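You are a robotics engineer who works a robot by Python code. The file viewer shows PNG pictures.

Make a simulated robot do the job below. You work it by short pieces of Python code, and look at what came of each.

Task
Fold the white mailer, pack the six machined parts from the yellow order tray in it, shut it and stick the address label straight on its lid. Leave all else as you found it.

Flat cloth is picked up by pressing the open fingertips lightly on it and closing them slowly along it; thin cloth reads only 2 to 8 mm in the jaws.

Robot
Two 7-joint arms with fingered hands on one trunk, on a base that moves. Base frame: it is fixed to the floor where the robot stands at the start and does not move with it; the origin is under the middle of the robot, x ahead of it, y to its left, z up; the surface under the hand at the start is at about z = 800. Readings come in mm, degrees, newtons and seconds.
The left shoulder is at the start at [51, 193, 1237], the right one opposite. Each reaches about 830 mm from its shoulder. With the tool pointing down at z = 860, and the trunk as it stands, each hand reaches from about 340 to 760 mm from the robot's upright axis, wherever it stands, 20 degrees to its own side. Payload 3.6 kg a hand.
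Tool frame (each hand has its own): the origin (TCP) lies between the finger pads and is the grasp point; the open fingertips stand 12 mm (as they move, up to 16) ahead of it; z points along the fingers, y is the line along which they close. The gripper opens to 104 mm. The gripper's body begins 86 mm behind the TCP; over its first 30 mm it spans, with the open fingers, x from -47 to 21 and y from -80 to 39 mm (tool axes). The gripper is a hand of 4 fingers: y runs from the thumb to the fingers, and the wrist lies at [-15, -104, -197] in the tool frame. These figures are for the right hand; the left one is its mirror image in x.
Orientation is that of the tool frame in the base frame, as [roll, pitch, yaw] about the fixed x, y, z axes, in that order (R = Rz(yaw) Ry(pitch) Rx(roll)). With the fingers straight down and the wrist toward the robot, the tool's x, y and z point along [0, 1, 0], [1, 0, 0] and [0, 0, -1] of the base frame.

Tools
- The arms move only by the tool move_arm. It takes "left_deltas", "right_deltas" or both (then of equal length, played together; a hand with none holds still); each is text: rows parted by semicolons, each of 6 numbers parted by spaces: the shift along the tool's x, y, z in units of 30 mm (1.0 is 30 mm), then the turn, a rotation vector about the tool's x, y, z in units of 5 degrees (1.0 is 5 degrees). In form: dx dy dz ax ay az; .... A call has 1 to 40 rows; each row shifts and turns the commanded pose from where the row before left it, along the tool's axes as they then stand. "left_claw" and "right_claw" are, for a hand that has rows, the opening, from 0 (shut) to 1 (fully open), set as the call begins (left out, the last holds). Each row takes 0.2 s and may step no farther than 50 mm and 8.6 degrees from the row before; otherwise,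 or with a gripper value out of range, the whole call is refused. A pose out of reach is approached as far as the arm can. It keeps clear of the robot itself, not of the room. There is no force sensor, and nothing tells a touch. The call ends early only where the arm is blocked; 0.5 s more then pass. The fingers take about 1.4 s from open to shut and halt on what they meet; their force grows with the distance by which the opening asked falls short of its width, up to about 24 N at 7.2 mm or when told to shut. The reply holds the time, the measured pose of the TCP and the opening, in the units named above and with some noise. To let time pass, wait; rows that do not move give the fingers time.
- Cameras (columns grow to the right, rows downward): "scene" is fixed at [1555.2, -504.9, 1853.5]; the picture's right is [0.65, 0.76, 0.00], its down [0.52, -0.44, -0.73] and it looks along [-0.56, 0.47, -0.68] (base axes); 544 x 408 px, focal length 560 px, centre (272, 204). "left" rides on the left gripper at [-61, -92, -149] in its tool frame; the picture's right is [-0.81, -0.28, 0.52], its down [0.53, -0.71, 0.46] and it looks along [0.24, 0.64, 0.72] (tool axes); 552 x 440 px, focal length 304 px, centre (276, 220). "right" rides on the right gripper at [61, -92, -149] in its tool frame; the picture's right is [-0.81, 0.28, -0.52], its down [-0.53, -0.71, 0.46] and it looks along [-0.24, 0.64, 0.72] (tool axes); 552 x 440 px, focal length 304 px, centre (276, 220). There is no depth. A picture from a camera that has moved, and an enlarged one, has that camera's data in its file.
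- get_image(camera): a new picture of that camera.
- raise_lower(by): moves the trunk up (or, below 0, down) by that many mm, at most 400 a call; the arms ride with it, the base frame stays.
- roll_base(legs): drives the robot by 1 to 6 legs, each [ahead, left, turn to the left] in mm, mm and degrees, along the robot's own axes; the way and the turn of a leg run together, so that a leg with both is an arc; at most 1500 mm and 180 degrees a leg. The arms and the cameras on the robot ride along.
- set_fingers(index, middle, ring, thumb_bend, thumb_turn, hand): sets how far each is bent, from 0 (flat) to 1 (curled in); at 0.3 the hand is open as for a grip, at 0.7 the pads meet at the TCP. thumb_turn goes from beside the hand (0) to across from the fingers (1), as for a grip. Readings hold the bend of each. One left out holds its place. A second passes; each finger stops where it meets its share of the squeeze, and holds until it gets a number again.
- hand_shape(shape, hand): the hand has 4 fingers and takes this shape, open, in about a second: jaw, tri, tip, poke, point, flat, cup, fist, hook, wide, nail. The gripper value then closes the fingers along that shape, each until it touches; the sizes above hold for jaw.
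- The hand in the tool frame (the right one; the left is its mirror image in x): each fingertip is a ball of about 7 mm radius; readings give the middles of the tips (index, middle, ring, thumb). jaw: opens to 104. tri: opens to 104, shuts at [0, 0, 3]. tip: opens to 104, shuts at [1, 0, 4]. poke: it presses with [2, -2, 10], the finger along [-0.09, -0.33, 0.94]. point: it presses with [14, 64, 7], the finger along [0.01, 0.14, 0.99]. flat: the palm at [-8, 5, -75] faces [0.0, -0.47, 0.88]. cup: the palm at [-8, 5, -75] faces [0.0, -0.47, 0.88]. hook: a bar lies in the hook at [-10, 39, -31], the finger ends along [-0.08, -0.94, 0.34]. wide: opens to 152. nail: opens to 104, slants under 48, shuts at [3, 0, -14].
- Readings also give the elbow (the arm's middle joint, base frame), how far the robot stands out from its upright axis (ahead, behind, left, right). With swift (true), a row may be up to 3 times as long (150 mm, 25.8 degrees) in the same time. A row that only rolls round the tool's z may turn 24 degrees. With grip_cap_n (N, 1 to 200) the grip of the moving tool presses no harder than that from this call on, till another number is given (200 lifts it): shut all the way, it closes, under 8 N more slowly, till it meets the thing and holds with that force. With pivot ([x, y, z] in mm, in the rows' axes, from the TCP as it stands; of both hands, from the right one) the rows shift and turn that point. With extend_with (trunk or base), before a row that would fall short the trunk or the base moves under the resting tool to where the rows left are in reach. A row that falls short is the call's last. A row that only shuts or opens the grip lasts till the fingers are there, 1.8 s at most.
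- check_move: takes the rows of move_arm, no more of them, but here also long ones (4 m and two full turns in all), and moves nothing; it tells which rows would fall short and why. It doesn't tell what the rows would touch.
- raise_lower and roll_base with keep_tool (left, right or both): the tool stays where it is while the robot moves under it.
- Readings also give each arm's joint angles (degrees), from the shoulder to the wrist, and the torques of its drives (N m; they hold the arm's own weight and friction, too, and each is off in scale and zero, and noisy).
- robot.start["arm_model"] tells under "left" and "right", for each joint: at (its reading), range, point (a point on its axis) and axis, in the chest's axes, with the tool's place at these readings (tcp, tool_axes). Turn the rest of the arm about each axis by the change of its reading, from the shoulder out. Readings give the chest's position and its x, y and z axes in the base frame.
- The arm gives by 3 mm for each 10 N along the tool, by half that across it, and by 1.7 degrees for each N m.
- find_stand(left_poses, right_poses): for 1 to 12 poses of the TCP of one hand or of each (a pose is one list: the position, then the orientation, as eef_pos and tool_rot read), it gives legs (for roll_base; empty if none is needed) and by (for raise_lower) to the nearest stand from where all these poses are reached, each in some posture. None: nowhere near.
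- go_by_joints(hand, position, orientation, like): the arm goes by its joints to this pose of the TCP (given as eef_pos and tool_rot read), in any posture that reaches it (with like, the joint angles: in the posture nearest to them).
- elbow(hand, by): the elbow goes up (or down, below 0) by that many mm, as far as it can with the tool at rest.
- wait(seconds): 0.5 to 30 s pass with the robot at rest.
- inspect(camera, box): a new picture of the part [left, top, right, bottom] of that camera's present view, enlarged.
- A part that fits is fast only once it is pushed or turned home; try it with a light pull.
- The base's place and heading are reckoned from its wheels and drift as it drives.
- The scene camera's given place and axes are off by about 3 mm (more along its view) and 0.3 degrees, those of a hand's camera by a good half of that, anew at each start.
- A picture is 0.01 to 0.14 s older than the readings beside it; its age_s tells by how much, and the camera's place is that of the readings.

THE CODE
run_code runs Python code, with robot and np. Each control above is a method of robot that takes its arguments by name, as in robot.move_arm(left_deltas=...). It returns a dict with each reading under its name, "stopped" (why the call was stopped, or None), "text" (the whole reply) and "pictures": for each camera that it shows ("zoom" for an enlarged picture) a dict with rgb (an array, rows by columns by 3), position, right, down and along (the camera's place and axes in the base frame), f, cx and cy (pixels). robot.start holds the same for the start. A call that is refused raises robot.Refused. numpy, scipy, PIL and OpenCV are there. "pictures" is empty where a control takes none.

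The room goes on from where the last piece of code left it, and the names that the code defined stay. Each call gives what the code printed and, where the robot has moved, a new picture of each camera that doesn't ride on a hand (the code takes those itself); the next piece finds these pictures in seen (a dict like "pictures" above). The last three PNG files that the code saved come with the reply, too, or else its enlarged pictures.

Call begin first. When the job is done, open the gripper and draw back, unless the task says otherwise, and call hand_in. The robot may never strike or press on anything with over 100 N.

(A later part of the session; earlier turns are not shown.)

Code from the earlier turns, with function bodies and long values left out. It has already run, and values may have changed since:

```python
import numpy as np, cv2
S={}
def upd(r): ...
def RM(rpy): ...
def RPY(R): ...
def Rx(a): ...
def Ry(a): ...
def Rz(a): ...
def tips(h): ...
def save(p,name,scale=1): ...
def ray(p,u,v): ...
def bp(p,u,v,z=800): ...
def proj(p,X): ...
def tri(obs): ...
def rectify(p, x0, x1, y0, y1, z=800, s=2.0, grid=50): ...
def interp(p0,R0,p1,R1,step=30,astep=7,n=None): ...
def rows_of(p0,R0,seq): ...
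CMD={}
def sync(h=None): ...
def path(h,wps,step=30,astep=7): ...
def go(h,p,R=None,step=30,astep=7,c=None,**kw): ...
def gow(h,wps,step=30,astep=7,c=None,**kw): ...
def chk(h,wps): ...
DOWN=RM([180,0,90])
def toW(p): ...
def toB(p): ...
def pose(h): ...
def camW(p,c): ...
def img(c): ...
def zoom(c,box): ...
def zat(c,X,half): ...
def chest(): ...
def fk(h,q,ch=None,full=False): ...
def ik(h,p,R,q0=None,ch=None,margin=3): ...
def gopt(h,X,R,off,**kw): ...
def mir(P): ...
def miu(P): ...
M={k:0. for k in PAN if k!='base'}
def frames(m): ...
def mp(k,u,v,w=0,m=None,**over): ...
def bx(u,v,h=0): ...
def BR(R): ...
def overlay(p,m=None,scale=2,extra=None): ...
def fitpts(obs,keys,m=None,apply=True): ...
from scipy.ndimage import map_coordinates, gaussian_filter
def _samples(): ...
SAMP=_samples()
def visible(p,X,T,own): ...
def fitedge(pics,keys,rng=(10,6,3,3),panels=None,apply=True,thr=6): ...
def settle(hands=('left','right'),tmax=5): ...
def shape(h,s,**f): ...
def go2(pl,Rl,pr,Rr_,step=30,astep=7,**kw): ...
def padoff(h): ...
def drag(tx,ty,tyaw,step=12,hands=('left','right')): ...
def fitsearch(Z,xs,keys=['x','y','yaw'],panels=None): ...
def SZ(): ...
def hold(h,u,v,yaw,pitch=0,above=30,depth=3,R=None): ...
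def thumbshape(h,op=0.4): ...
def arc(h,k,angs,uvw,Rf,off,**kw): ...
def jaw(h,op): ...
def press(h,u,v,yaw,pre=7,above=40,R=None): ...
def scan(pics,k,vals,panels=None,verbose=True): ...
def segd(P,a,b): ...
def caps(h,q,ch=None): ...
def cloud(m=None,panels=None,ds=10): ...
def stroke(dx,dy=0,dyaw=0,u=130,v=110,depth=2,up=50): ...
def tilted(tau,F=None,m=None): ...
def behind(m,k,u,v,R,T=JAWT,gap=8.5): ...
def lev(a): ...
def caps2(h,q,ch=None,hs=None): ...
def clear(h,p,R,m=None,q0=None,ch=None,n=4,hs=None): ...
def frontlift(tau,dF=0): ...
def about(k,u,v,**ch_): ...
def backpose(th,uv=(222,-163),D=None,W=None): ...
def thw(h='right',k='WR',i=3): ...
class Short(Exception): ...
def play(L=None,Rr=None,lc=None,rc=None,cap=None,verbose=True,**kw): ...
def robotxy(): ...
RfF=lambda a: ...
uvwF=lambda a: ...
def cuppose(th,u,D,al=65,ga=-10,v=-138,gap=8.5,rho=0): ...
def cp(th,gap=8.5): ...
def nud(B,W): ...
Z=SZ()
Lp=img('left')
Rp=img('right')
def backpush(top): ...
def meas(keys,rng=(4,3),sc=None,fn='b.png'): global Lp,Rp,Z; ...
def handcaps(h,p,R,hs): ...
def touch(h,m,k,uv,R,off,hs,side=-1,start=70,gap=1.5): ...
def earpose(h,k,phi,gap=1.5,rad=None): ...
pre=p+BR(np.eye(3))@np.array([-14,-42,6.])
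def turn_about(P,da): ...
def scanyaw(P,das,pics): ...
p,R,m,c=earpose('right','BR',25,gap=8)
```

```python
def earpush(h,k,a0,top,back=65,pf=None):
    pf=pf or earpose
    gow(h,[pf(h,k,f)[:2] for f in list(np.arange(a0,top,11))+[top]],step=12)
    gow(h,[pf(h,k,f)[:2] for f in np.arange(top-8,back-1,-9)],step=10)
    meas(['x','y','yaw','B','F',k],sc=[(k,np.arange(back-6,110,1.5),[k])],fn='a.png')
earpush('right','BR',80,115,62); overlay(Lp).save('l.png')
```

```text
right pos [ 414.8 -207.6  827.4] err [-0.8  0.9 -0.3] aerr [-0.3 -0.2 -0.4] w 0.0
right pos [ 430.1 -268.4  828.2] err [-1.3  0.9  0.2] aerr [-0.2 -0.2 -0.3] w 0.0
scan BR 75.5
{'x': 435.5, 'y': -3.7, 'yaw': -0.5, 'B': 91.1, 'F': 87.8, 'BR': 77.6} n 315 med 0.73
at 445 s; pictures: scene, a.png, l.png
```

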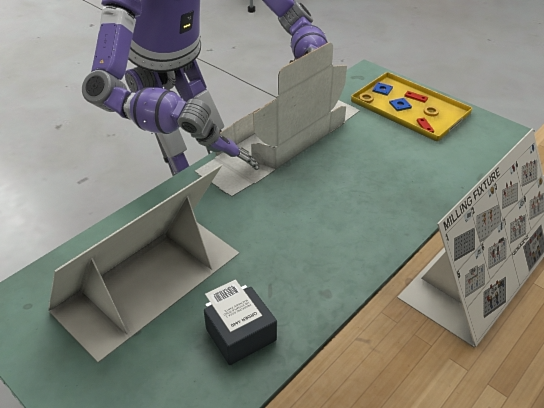

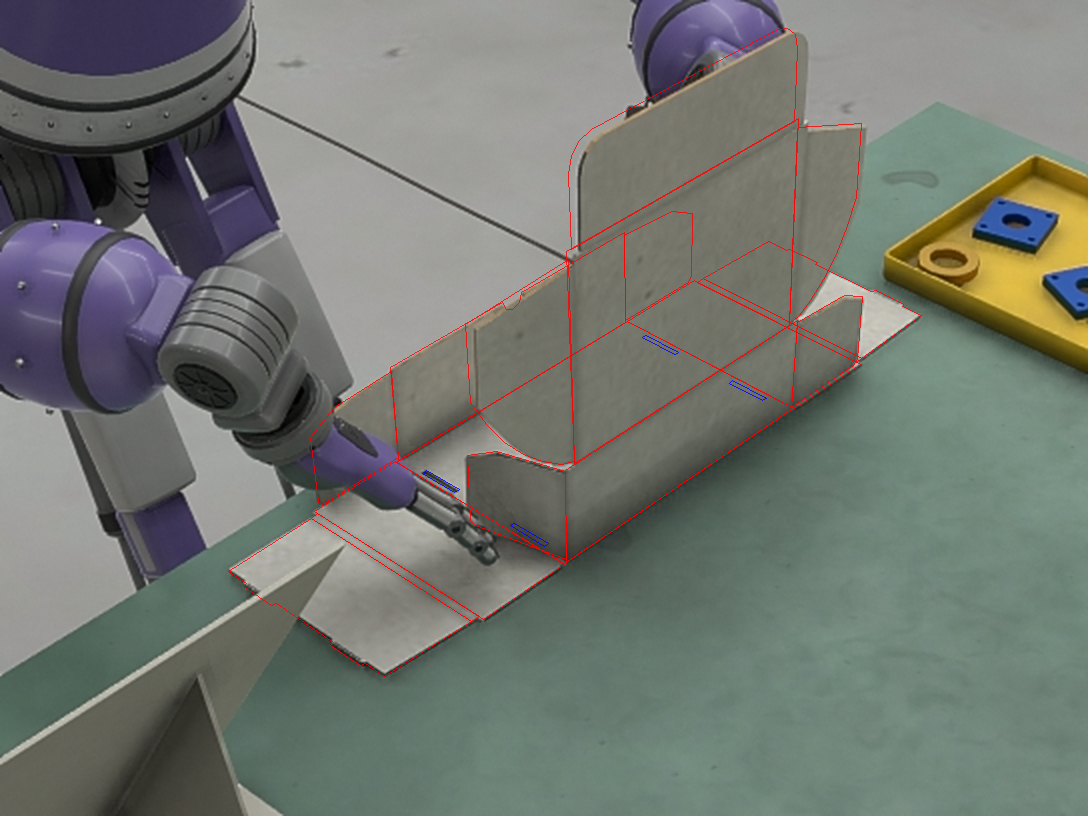

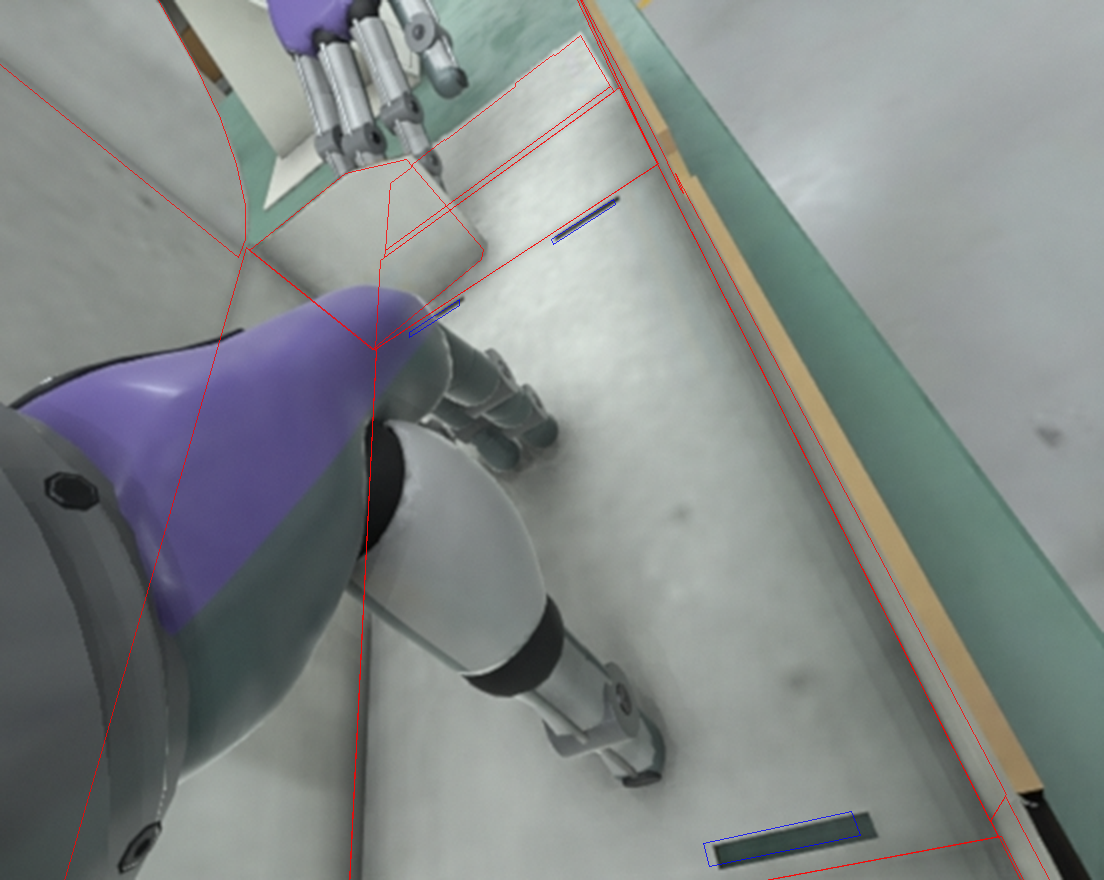

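```python
M['B']=90
earpush('right','BR',80,128,66); overlay(Lp).save('l.png'); print(tips('left'),pose('left')[0]-CMD['left'][0])
```

```text
right pos [ 420.1 -196.2  829.8] err [0.1 1.3 0.8] aerr [-0.3 -0.2 -0.2] w 0.0
right pos [ 427.4 -263.2  828. ] err [ 0.1  2.4 -1. ] aerr [-0.2 -0.2 -0.1] w 0.0
scan BR 87.0
{'x': 435.1, 'y': -2.4, 'yaw': -0.4, 'B': 89.3, 'F': 89.0, 'BR': 83.9} n 342 med 0.63
[[425.23 -12.97 811.73]
 [442.57 -10.44 810.04]
 [458.89  -9.18 815.27]
 [417.21  96.01 808.77]] [1.59 0.07 8.2 ]
at 450 s; pictures: scene, a.png, l.png
```

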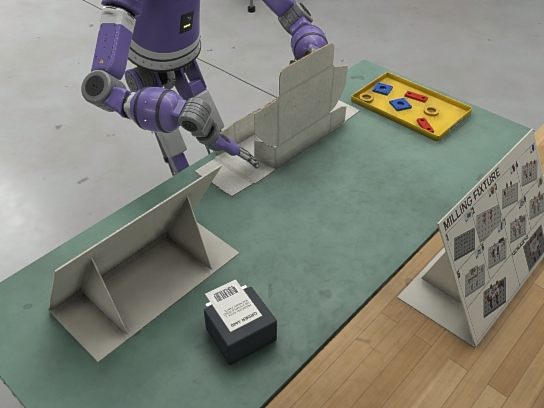

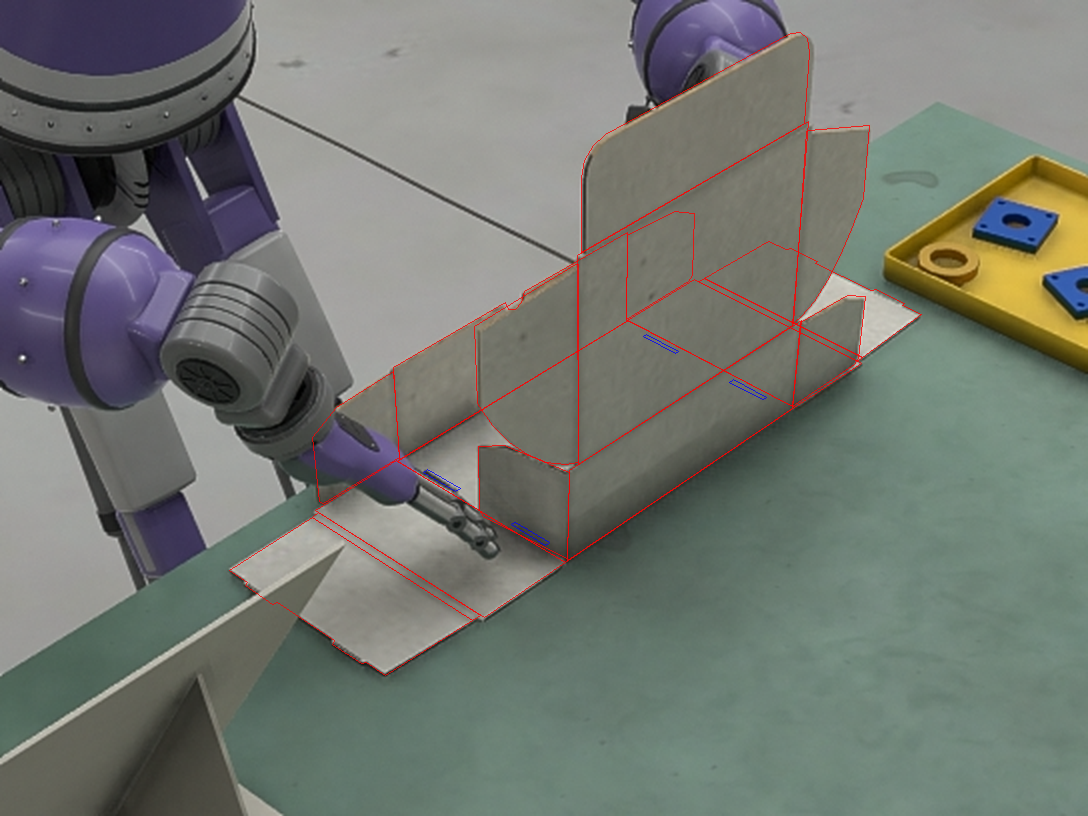

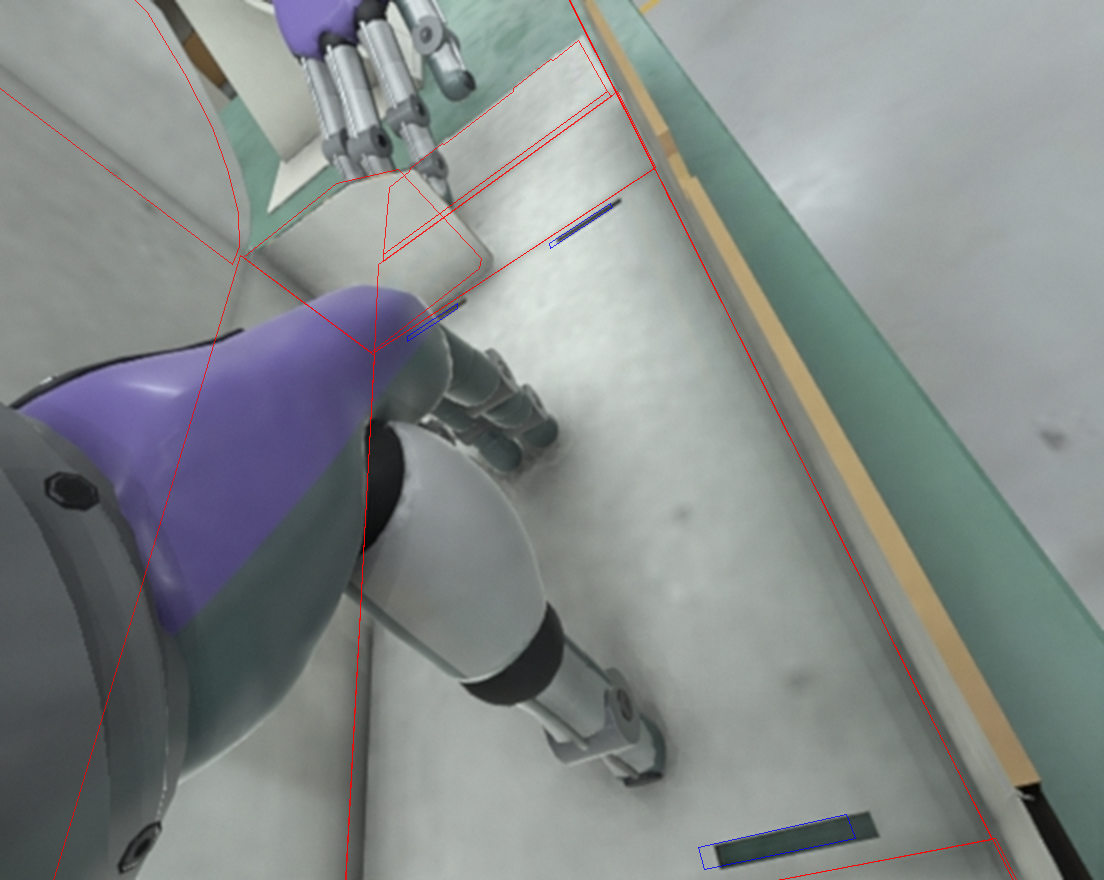

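```python
earpush('right','BR',84,134,68)
res=[]
for yaw in (70,85,100):
  for pit in (12,25,38):
    for rad in (50,58):
      for hh in (40,52):
        m=dict(M);m['FR']=134; R=BR(Rz(yaw)@Ry(pit)@DOWN); p,c=touch('right',m,'FR',(-85-hh,-124.5-rad),R,(11,97,-25),'flat',start=40)
        cl=cloud(m,['F','BR','WR','base','R'],ds=6); C=handcaps('right',p,R,'flat')
        d=min((round(segd(P,a,b).min()-r),cn,k) for cn,(a,b,r) in C.items() for k,P in cl.items())
        res.append((d,yaw,pit,rad,hh,c))
for r_ in sorted(res,reverse=True)[:12]: print(r_)
```

```text
right pos [ 422.7 -190.1  829.6] err [ 1.   2.3 -0. ] aerr [ 0.  -0.4 -0.4] w 0.0
right pos [ 422.3 -256.9  829.3] err [-0.   0.6 -0.3] aerr [-0.  -0.4 -0.3] w 0.0
scan BR 93.5
{'x': 435.5, 'y': -2.1, 'yaw': -0.4, 'B': 89.4, 'F': 88.6, 'BR': 92.4} n 334 med 0.73
((19, 'th2', 'F'), 100, 38, 58, 52, 'idx0')
((17, 'ring0', 'BR'), 100, 25, 58, 52, 'idx0')
((16, 'th2', 'F'), 100, 38, 58, 40, 'idx0')
((14, 'th2', 'F'), 100, 38, 50, 52, 'idx0')
((14, 'ring0', 'BR'), 85, 38, 58, 52, 'idx0')
((13, 'th2', 'F'), 100, 25, 50, 52, 'idx0')
((11, 'ring0', 'BR'), 100, 25, 58, 40, 'idx0')
((10, 'th2', 'F'), 100, 38, 50, 40, 'idx0')
((10, 'th2', 'F'), 85, 38, 50, 52, 'idx0')
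((10, 'ring0', 'BR'), 100, 12, 58, 52, 'idx0')
((9, 'ring0', 'BR'), 85, 25, 58, 52, 'idx0')
((8, 'ring0', 'BR'), 100, 12, 50, 52, 'idx0')
at 454 s; pictures: scene, a.png
```

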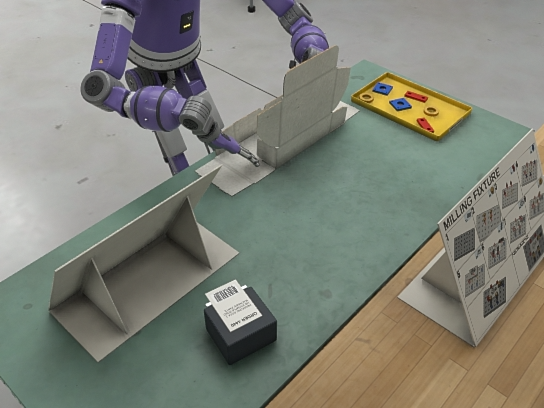

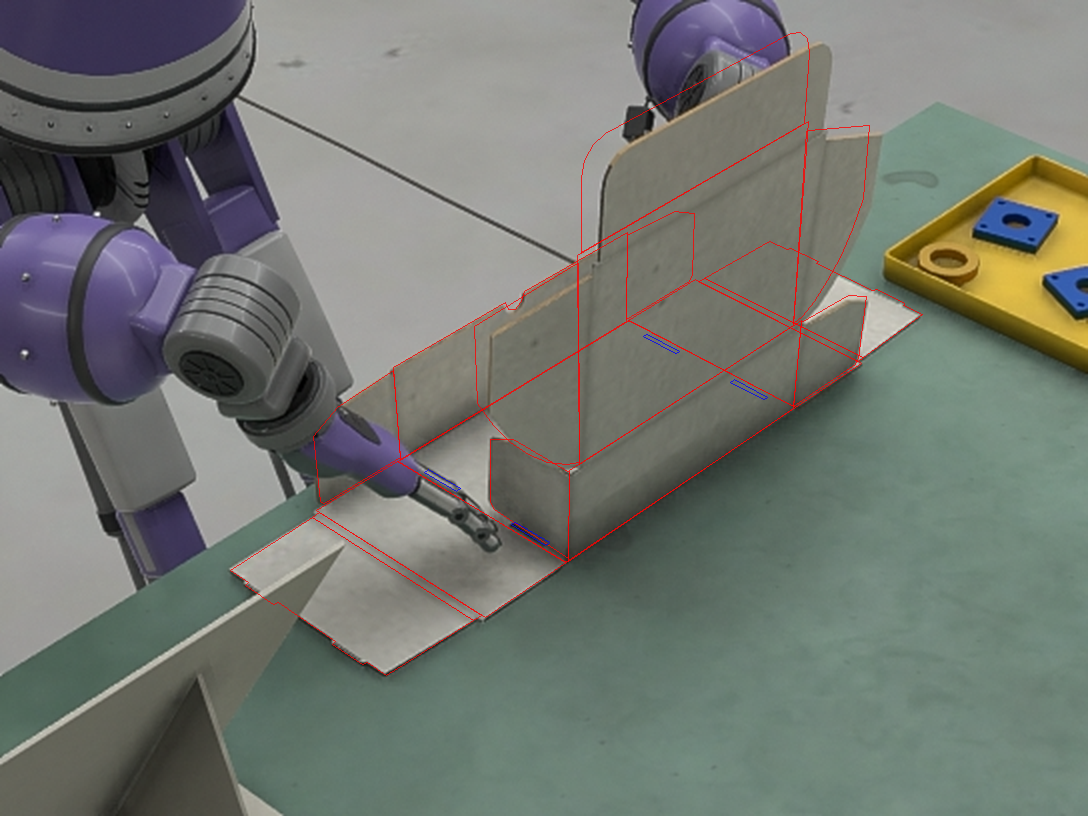

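```python
M['B']=86; meas(['B','D','BR'],rng=(3,3),fn=None)
def fearpose(h,k,phi,gap=1.5):
    s=1 if h=='right' else -1; m=dict(M); m[k]=phi
    yaw=np.interp(phi,[0,60,125],[35,70,100]); pit=np.interp(phi,[0,60,110],[14,20,28]); rad=np.interp(phi,[0,50,100],[46,56,59]); hh=np.interp(phi,[0,90],[45,50])
    R=BR(Rz(s*yaw)@Ry(pit)@DOWN)
    p,c=touch(h,m,k,(-85-hh,-s*(124.5+rad)),R,(11,97,-25),'flat',gap=gap,start=50); return p,R,m,c
q=None
for f in (0,25,50,75,100,133):
    p,R,m,c=fearpose('right','FR',f,20 if f==0 else 1.5); o=clear('right',p,R,m,q,hs='flat',n=5); q=o[0]; print(f,c,p,o)
p,R,m,c=fearpose('right','FR',0,20)
w=[(CMD['right'][0]+[0,-25,65],CMD['right'][1]),(p+[15,0,62],R),(p,R)]
print(chk('right',w)[:300])
```

```text
{'B': 86.7, 'D': 0.7, 'BR': 94.7} n 371 med 0.62
0 ring0 [ 221.9  -237.43  844.47] (array([-10.,  50.,   0., 141.,  41., -73.,   2.]), 4.0, [(14, 'ring0', 'FR'), (22, 'mid0', 'FR'), (40, 'idx0', 'FR'), (75, 'palmB', 'FR'), (85, 'th2', 'FR')])
25 mid0 [ 290.71 -265.18  851.45] (array([ 11.,  53.,  -6., 128.,  56., -79., -16.]), 0.0, [(2, 'mid0', 'FR'), (3, 'ring0', 'FR'), (16, 'idx0', 'FR'), (59, 'th2', 'FR'), (67, 'palmB', 'FR')])
50 mid0 [ 343.48 -272.17  857.93] (array([ 29.,  49., -16., 116.,  61., -87., -33.]), 0.0, [(2, 'mid0', 'FR'), (12, 'idx0', 'FR'), (12, 'ring0', 'FR'), (51, 'th2', 'FR'), (69, 'palmA', 'FR')])
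75 mid0 [ 387.18 -255.19  865.76] (array([ 44.,  43., -25., 106.,  60., -95., -44.]), 0.0, [(1, 'mid0', 'FR'), (7, 'idx0', 'FR'), (16, 'ring0', 'FR'), (40, 'th2', 'FR'), (63, 'th1', 'FR')])
100 mid0 [ 415.74 -223.97  873.68] (array([  54.,   36.,  -33.,  101.,   57., -100.,  -51.]), 0.0, [(-2, 'ring0', 'BR'), (1, 'mid0', 'FR'), (2, 'idx0', 'FR'), (26, 'th2', 'FR'), (37, 'palmB', 'WR')])
133 idx0 [ 425.02 -186.95  876.16] (array([  58.,   31.,  -39.,   99.,   56., -103.,  -57.]), 0.0, [(1, 'idx0', 'FR'), (9, 'mid0', 'FR'), (12, 'th2', 'FR'), (13, 'ring0', 'BR'), (33, 'th1', 'F')])
right hand would fall short: row 2, 3 (row 2: joint 4 at its end (1 is at the shoulder); short by 20.0 mm and 3.0 degrees; another posture of the arm reaches the last pose; with extend_with the robot looks for a place from which the rows are in reach)
right fingertips at the last pose, as now bent (
at 454 s; pictures: scene, 580_zoom.png
```

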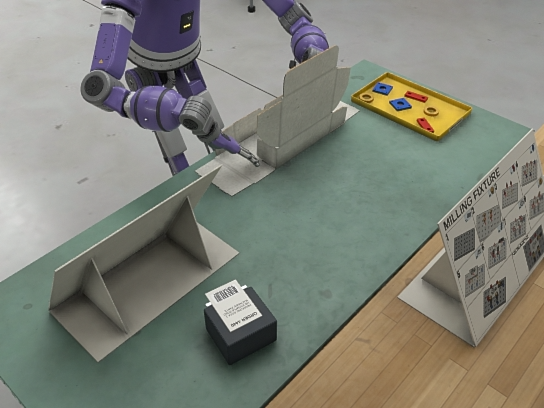

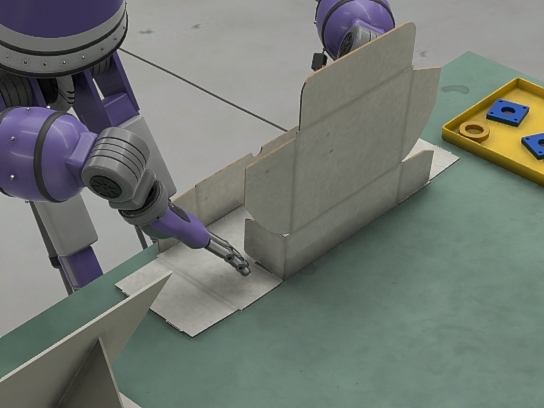

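```python
def fearpose(h,k,phi,gap=1.5):
    s=1 if h=='right' else -1; m=dict(M); m[k]=phi
    yaw=np.interp(phi,[0,60,125],[62,75,100]); pit=np.interp(phi,[0,60,110],[16,20,28]); rad=np.interp(phi,[0,40,70,100,115,130],[62,62,56,48,51,58]); hh=np.interp(phi,[0,90],[42,50])
    off=(np.interp(phi,[25,55,80,100],[-32,-11,-11,11]),np.interp(phi,[25,55,80,100],[98,106,106,97]),-23)
    R=BR(Rz(s*yaw)@Ry(pit)@DOWN)
    p,c=touch(h,m,k,(-85-hh,-s*(124.5+rad)),R,off,'flat',gap=gap,start=50); return p,R,m,c
q=None
for f in (0,25,50,75,90,100,115,131):
    p,R,m,c=fearpose('right','FR',f,12 if f==0 else 1.5); o=clear('right',p,R,m,q,hs='flat',n=4); q=o[0]; print(f,c,p,o)
p,R,m,c=fearpose('right','FR',0,12)
w=[(CMD['right'][0]+[-10,-65,12],CMD['right'][1]),(p+[0,-72,0],R),(p,R)]
t=chk('right',w); print(t[:300]); assert 'every row' in t
print([clear('right',*a,hs='flat',n=1)[2] for a in interp(*w[0],*w[1],n=5)])
```

```text
0 ring0 [ 252.18 -260.95  847.9 ] (array([  3.,  65.,  -9., 132.,  61., -68., -22.]), 0.0, [(12, 'ring0', 'FR'), (28, 'mid0', 'FR'), (50, 'idx0', 'FR'), (59, 'palmB', 'FR')])
25 ring0 [ 296.72 -266.22  853.96] (array([ 20.,  59., -16., 124.,  65., -77., -30.]), 0.0, [(2, 'ring0', 'FR'), (11, 'mid0', 'FR'), (31, 'idx0', 'FR'), (59, 'palmB', 'FR')])
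50 ring0 [ 340.99 -270.21  861.83] (array([ 33.,  54., -22., 116.,  66., -85., -38.]), 0.0, [(1, 'ring0', 'FR'), (5, 'mid0', 'FR'), (19, 'idx0', 'FR'), (60, 'th2', 'FR')])
75 mid0 [ 370.37 -250.87  870.53] (array([ 44.,  47., -29., 111.,  64., -93., -43.]), 0.0, [(2, 'mid0', 'FR'), (4, 'ring0', 'FR'), (9, 'idx0', 'FR'), (43, 'th2', 'F')])
90 mid0 [ 392.01 -238.38  874.42] (array([ 50.,  43., -33., 106.,  62., -97., -48.]), 0.0, [(2, 'mid0', 'FR'), (5, 'idx0', 'FR'), (7, 'ring0', 'FR'), (34, 'th2', 'F')])
100 mid0 [ 408.48 -226.25  875.22] (array([ 54.,  39., -36., 103.,  60., -99., -51.]), 0.0, [(-1, 'ring0', 'BR'), (1, 'mid0', 'FR'), (3, 'idx0', 'FR'), (26, 'th2', 'FR')])
115 idx0 [ 419.47 -208.75  877.95] (array([  58.,   36.,  -39.,  100.,   58., -101.,  -54.]), 0.0, [(-5, 'ring0', 'BR'), (1, 'idx0', 'FR'), (4, 'mid0', 'FR'), (20, 'th2', 'FR')])
131 idx0 [ 425.73 -189.02  877.95] (array([  60.,   33.,  -41.,   99.,   57., -101.,  -57.]), 0.0, [(1, 'idx0', 'FR'), (8, 'mid0', 'FR'), (12, 'ring0', 'BR'), (14, 'th2', 'FR')])
every row is in reach
right fingertips at the last pose, as now bent (base frame): [[373.0, 255.0, 843.0], [398.0, 256.0, 837.0], [416.0, 242.0, 844.0], [336.0, 238.0, 877.0]]
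[[(29, 'mid0', 'R2')], [(28, 'mid0', 'R2')], [(20, 'idx0', 'FR')], [(27, 'mid0', 'FR')], [(29, 'mid0', 'TAB')]]
at 454 s; pictures: scene
```

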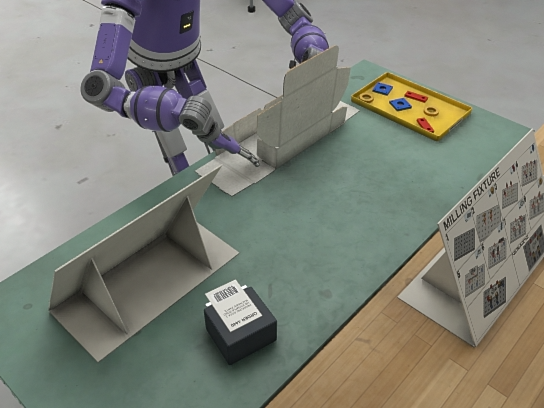

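```python
def fearpose(h,k,phi,gap=1.5):
    s=1 if h=='right' else -1; m=dict(M); m[k]=phi
    yaw=np.interp(phi,[0,60,125],[62,75,100]); pit=np.interp(phi,[0,60,110],[16,20,28]); rad=np.interp(phi,[0,40,70,85,100,112,122,132],[62,62,56,50,36,39,47,56]); hh=np.interp(phi,[0,90],[42,50])
    off=(np.interp(phi,[25,55,80,100],[-32,-11,-11,11]),np.interp(phi,[25,55,80,100],[98,106,106,97]),-23)
    R=BR(Rz(s*yaw)@Ry(pit)@DOWN)
    p,c=touch(h,m,k,(-85-hh,-s*(124.5+rad)),R,off,'flat',gap=gap,start=50); return p,R,m,c
print([(f,clear('right',*fearpose('right','FR',f)[:3],hs='flat',n=20)[2][3:5]) for f in (90,100,110,120,130)])
gow('right',w[:2],step=25); sync('right'); go('right',*w[2],step=15)
earpush('right','FR',0,130,66,pf=fearpose); overlay(Lp).save('l.png'); overlay(Rp).save('r.png')
```

```text
[(90, [(33, 'th2', 'F'), (56, 'th1', 'F')]), (100, [(26, 'th2', 'F'), (49, 'th1', 'F')]), (110, [(20, 'th2', 'F'), (44, 'th1', 'F')]), (120, [(18, 'th2', 'F'), (40, 'th1', 'F')]), (130, [(14, 'th2', 'FR'), (35, 'flange', 'WR')])]
right pos [ 251.7 -331.   846.1] err [-0.5  1.9 -1.8] aerr [-0.  -0.7 -0.7] w 0.0
right pos [ 251.9 -260.3  849.6] err [-0.2  0.6  1.7] aerr [-0.1  0.2 -0.1] w 0.0
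right pos [ 422.7 -191.8  878.3] err [-0.7  0.5  0.4] aerr [-0.4  0.2  0.4] w 96.4
right pos [ 363.7 -256.5  868.1] err [-0.3 -0.1  0.3] aerr [0.1 0.3 0.1] w 96.4
scan FR 84.0
{'x': 435.6, 'y': -2.6, 'yaw': -0.5, 'B': 86.7, 'F': 88.8, 'FR': 84.6} n 329 med 0.51
at 467 s; pictures: scene, a.png, l.png, r.png
```

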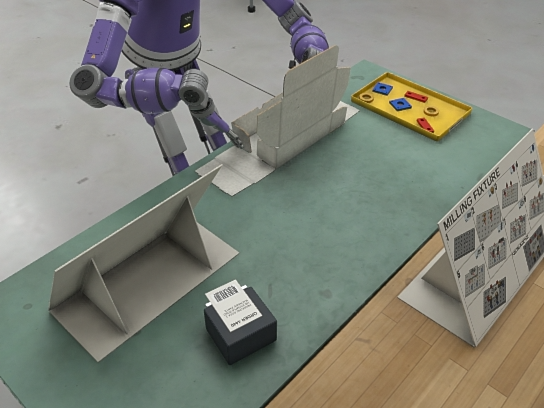

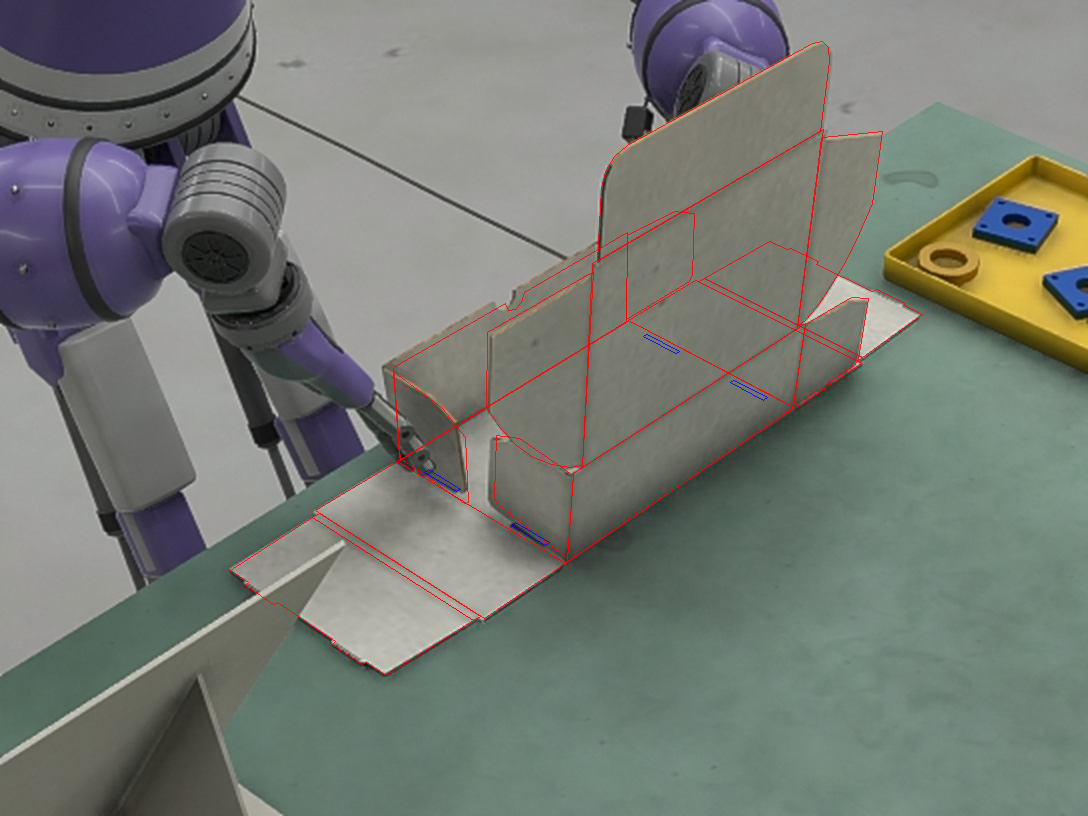

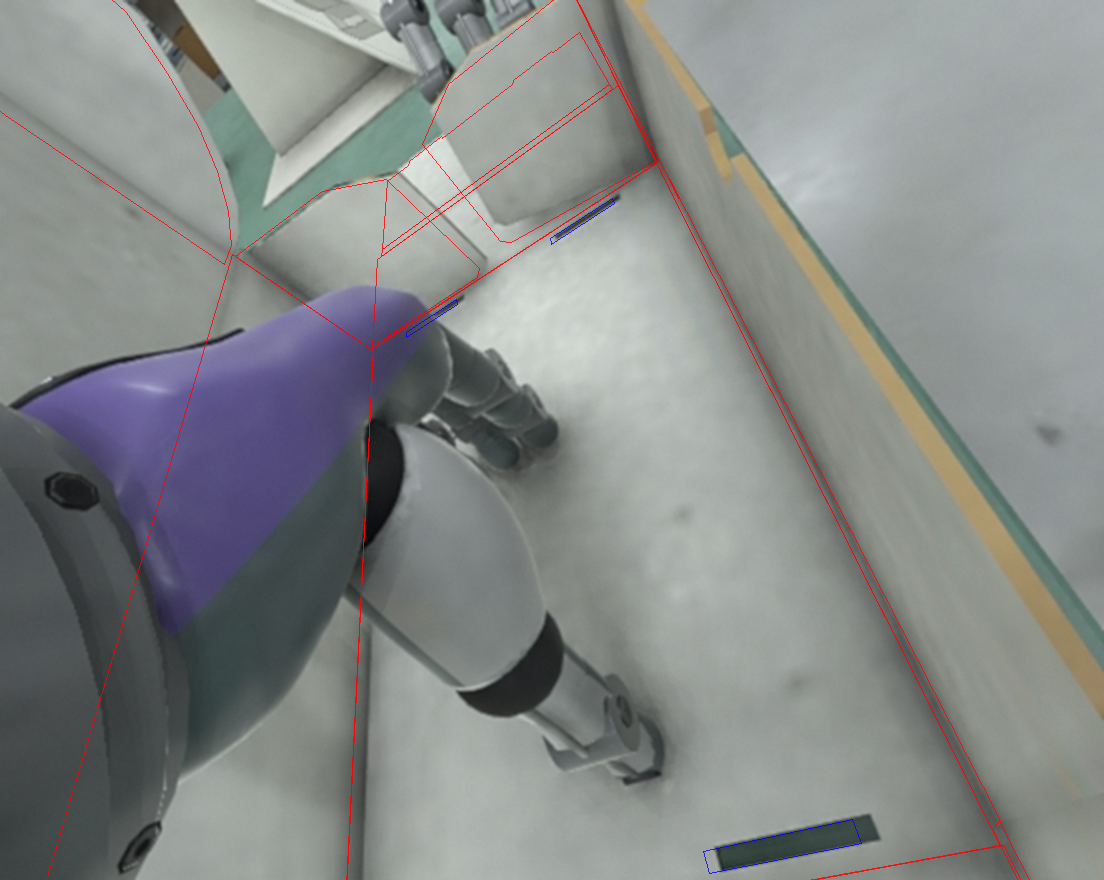

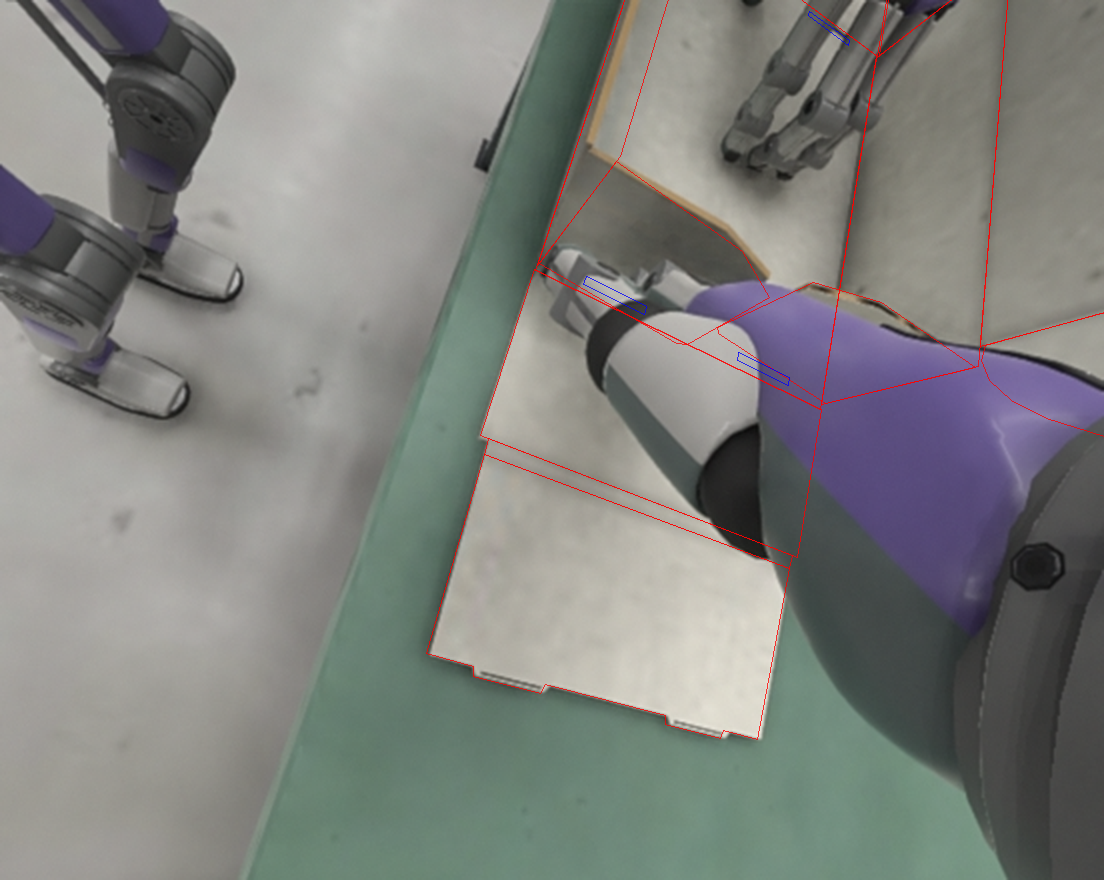

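```python
M.update(F=83,BR=90)
meas(['F','FR','B','BR'],sc=[('F',np.arange(78,90),['F','FL','FR'])],fn=None)
go('left',CMD['left'][0]+[0,0,25],None,step=10,verbose=False)
go('right',CMD['right'][0]+[0,-35,10],None,step=15,verbose=False)
gow('left',[(bx(-15,60,105),None),(bx(-10,265,115),BR(Rz(-60)@Ry(8)@DOWN))],verbose=False)
go('right',bx(-25,-235,135),BR(Rz(80)@DOWN),verbose=False)
upd(robot.hand_shape(shape='flat',hand='left')); jaw('right',0.9); settle(); sync(); print(S['left_fingertips'])
go('right',bx(-15,-42,112),BR(Rz(82)@DOWN),verbose=False)
press('right',-12,-40,82,pre=9,above=70)
meas(['x','y','yaw','F','B','FR','BR'],fn='a.png'); overlay(Rp).save('r.png'); overlay(Lp).save('l.png')
```

```text
scan F 81.0
{'F': 80.8, 'FR': 85.4, 'B': 86.7, 'BR': 90.6} n 375 med 0.67
[[6.0, 54.0, 3.9], [-10.2, 52.9, 4.2], [-28.0, 53.7, 0.8], [0.2, -53.9, 3.4]]
[[-10.7, 92.9, -21.3], [11.2, 106.0, -19.0], [32.0, 98.2, -24.5], [-40.6, 56.5, -46.6]]
right pos [424.6 -43.6 811.9] err [ 1.2 -1.   6.9] aerr [ 1.  -0.2  0.1] w 92.2
[[426.5, 10.8, 808.9], [442.3, 7.4, 809.3], [460.1, 5.5, 812.1], [417.2, -98.1, 808.0]] [48.4, 24.0, -39.4, 91.7, 62.3, -71.6, -47.2] [5.81, 3.3, 1.44, 0.73, -0.59, -0.18, -0.03]
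{'x': 435.0, 'y': -2.1, 'yaw': -0.4, 'F': 80.1, 'B': 86.0, 'FR': 86.0, 'BR': 89.1} n 410 med 0.7
at 485 s; pictures: scene, a.png, r.png, l.png
```

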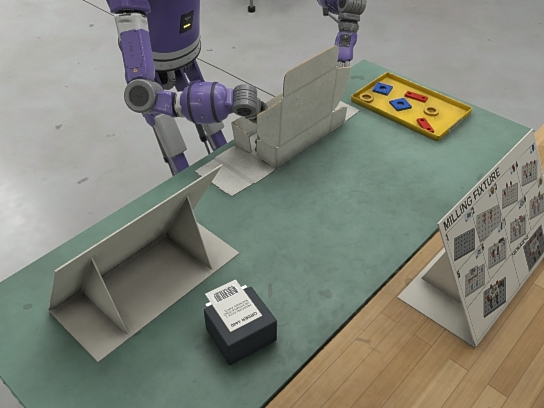

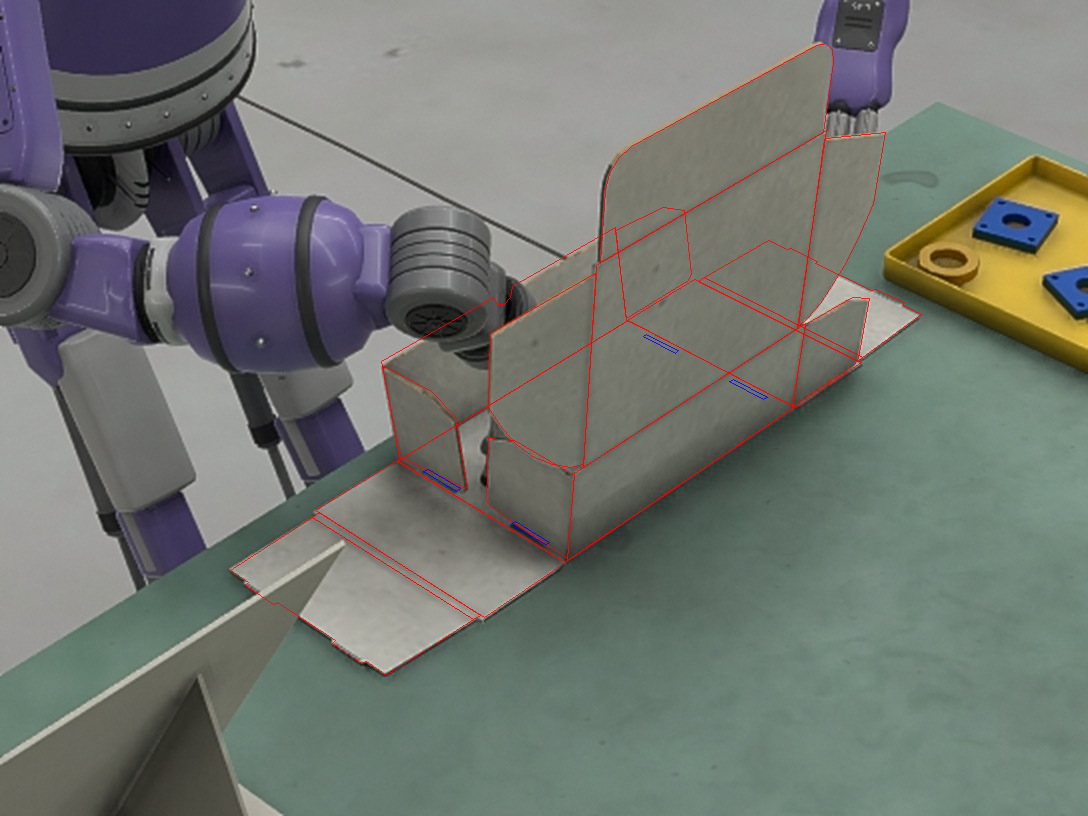

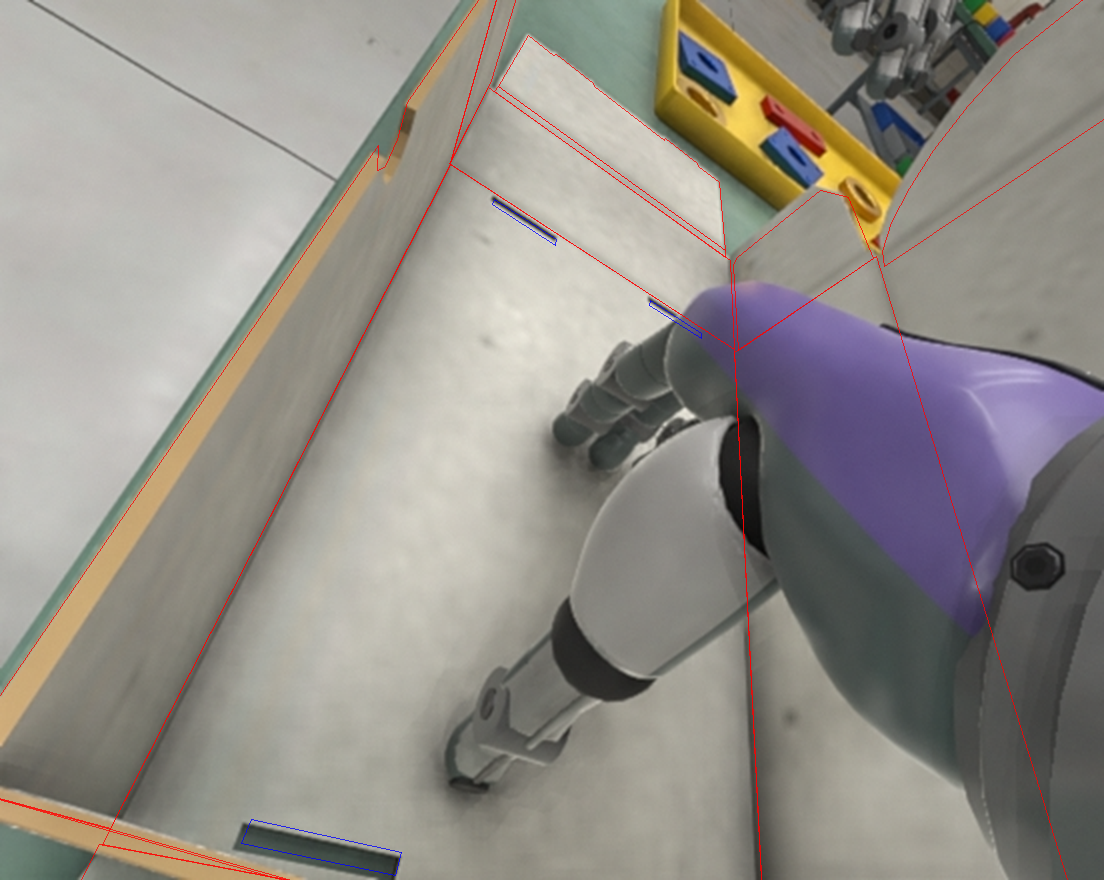

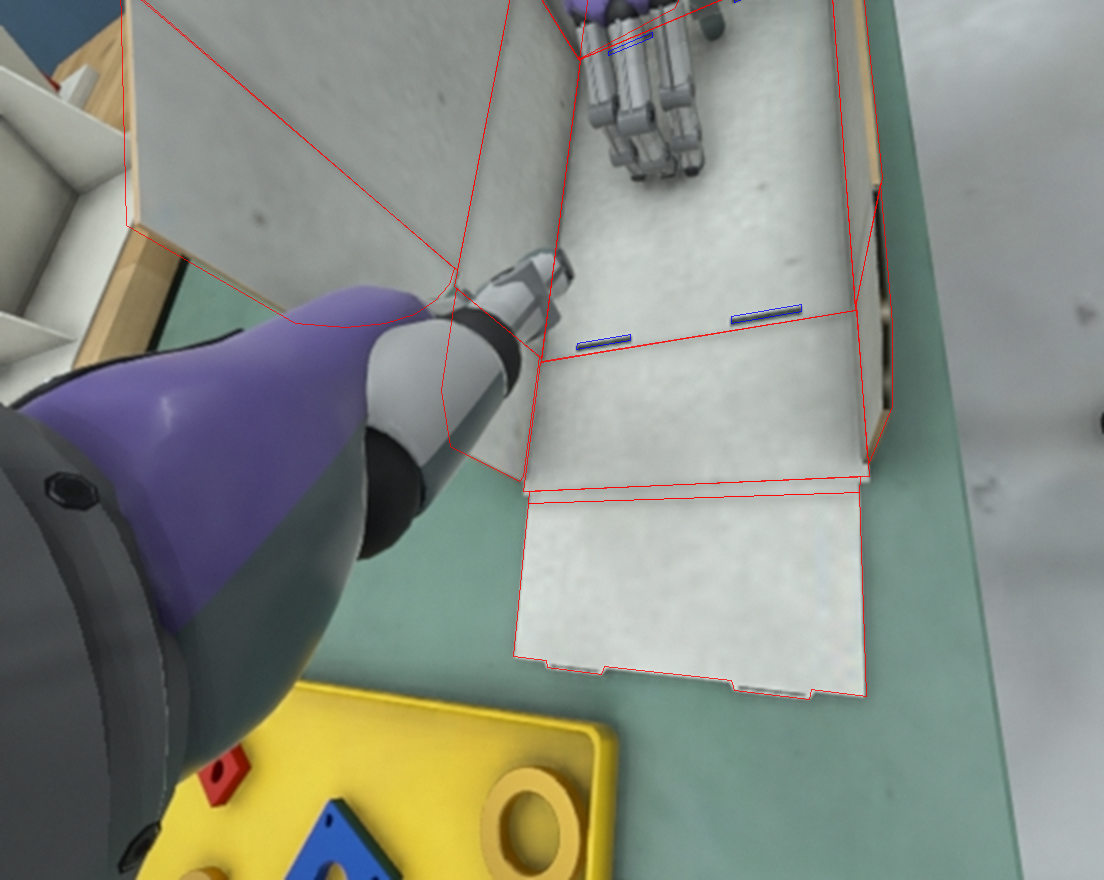

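```python
p,R,m,c=earpose('left','BL',0,gap=7,rad=58)
pre=p+BR(np.eye(3))@np.array([-14,42,6.]); print(c,clear('left',pre,R,m,hs='flat',n=4),clear('left',p,R,m,hs='flat',n=4))
w=[(pre+[-30,10,60],R),(pre,R),(p,R)]
t=chk('left',w); assert 'every row' in t, t
gow('left',w[:2],step=20); sync('left'); go('left',p,R,step=12)
M['B']=89
gow('left',[earpose('left','BL',f)[:2] for f in (10,20,32,45,58,70)],step=12)
M['BL']=68
meas(['x','y','yaw','B','BL'],sc=[('B',np.arange(82,100),['D','T','WL']),('BL',np.arange(50,80,2),['BL'])],fn='a.png'); overlay(Rp).save('r.png')
```

```text
idx0 (array([ 59.,  44., -35.,  66.,  78., -71., -60.]), 0.0, [(16, 'idx0', 'BL'), (20, 'mid0', 'TAB'), (26, 'ring0', 'TAB'), (37, 'th2', 'BL')]) (array([ 61.,  40., -38.,  66.,  75., -69., -55.]), 0.0, [(7, 'idx0', 'BL'), (8, 'th2', 'BL'), (14, 'mid0', 'TAB'), (20, 'ring0', 'TAB')])
left pos [498.4 306.7 822. ] err [-3.1 -2.9 -1.5] aerr [-0.3 -0.1 -0.1] w 0.1
left pos [517.3 268.1 820. ] err [2.2 0.5 2.5] aerr [-0.1 -0.2 -0.1] w 0.1
left pos [427.7 256.3 831.6] err [-0.1  0.8  1.8] aerr [-0.1 -0.1 -0.1] w 95.8
scan B 91.0
scan BL 72.0
{'x': 435.3, 'y': -2.1, 'yaw': -0.5, 'B': 91.3, 'BL': 70.6} n 393 med 0.75
at 492 s; pictures: scene, a.png, r.png
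```

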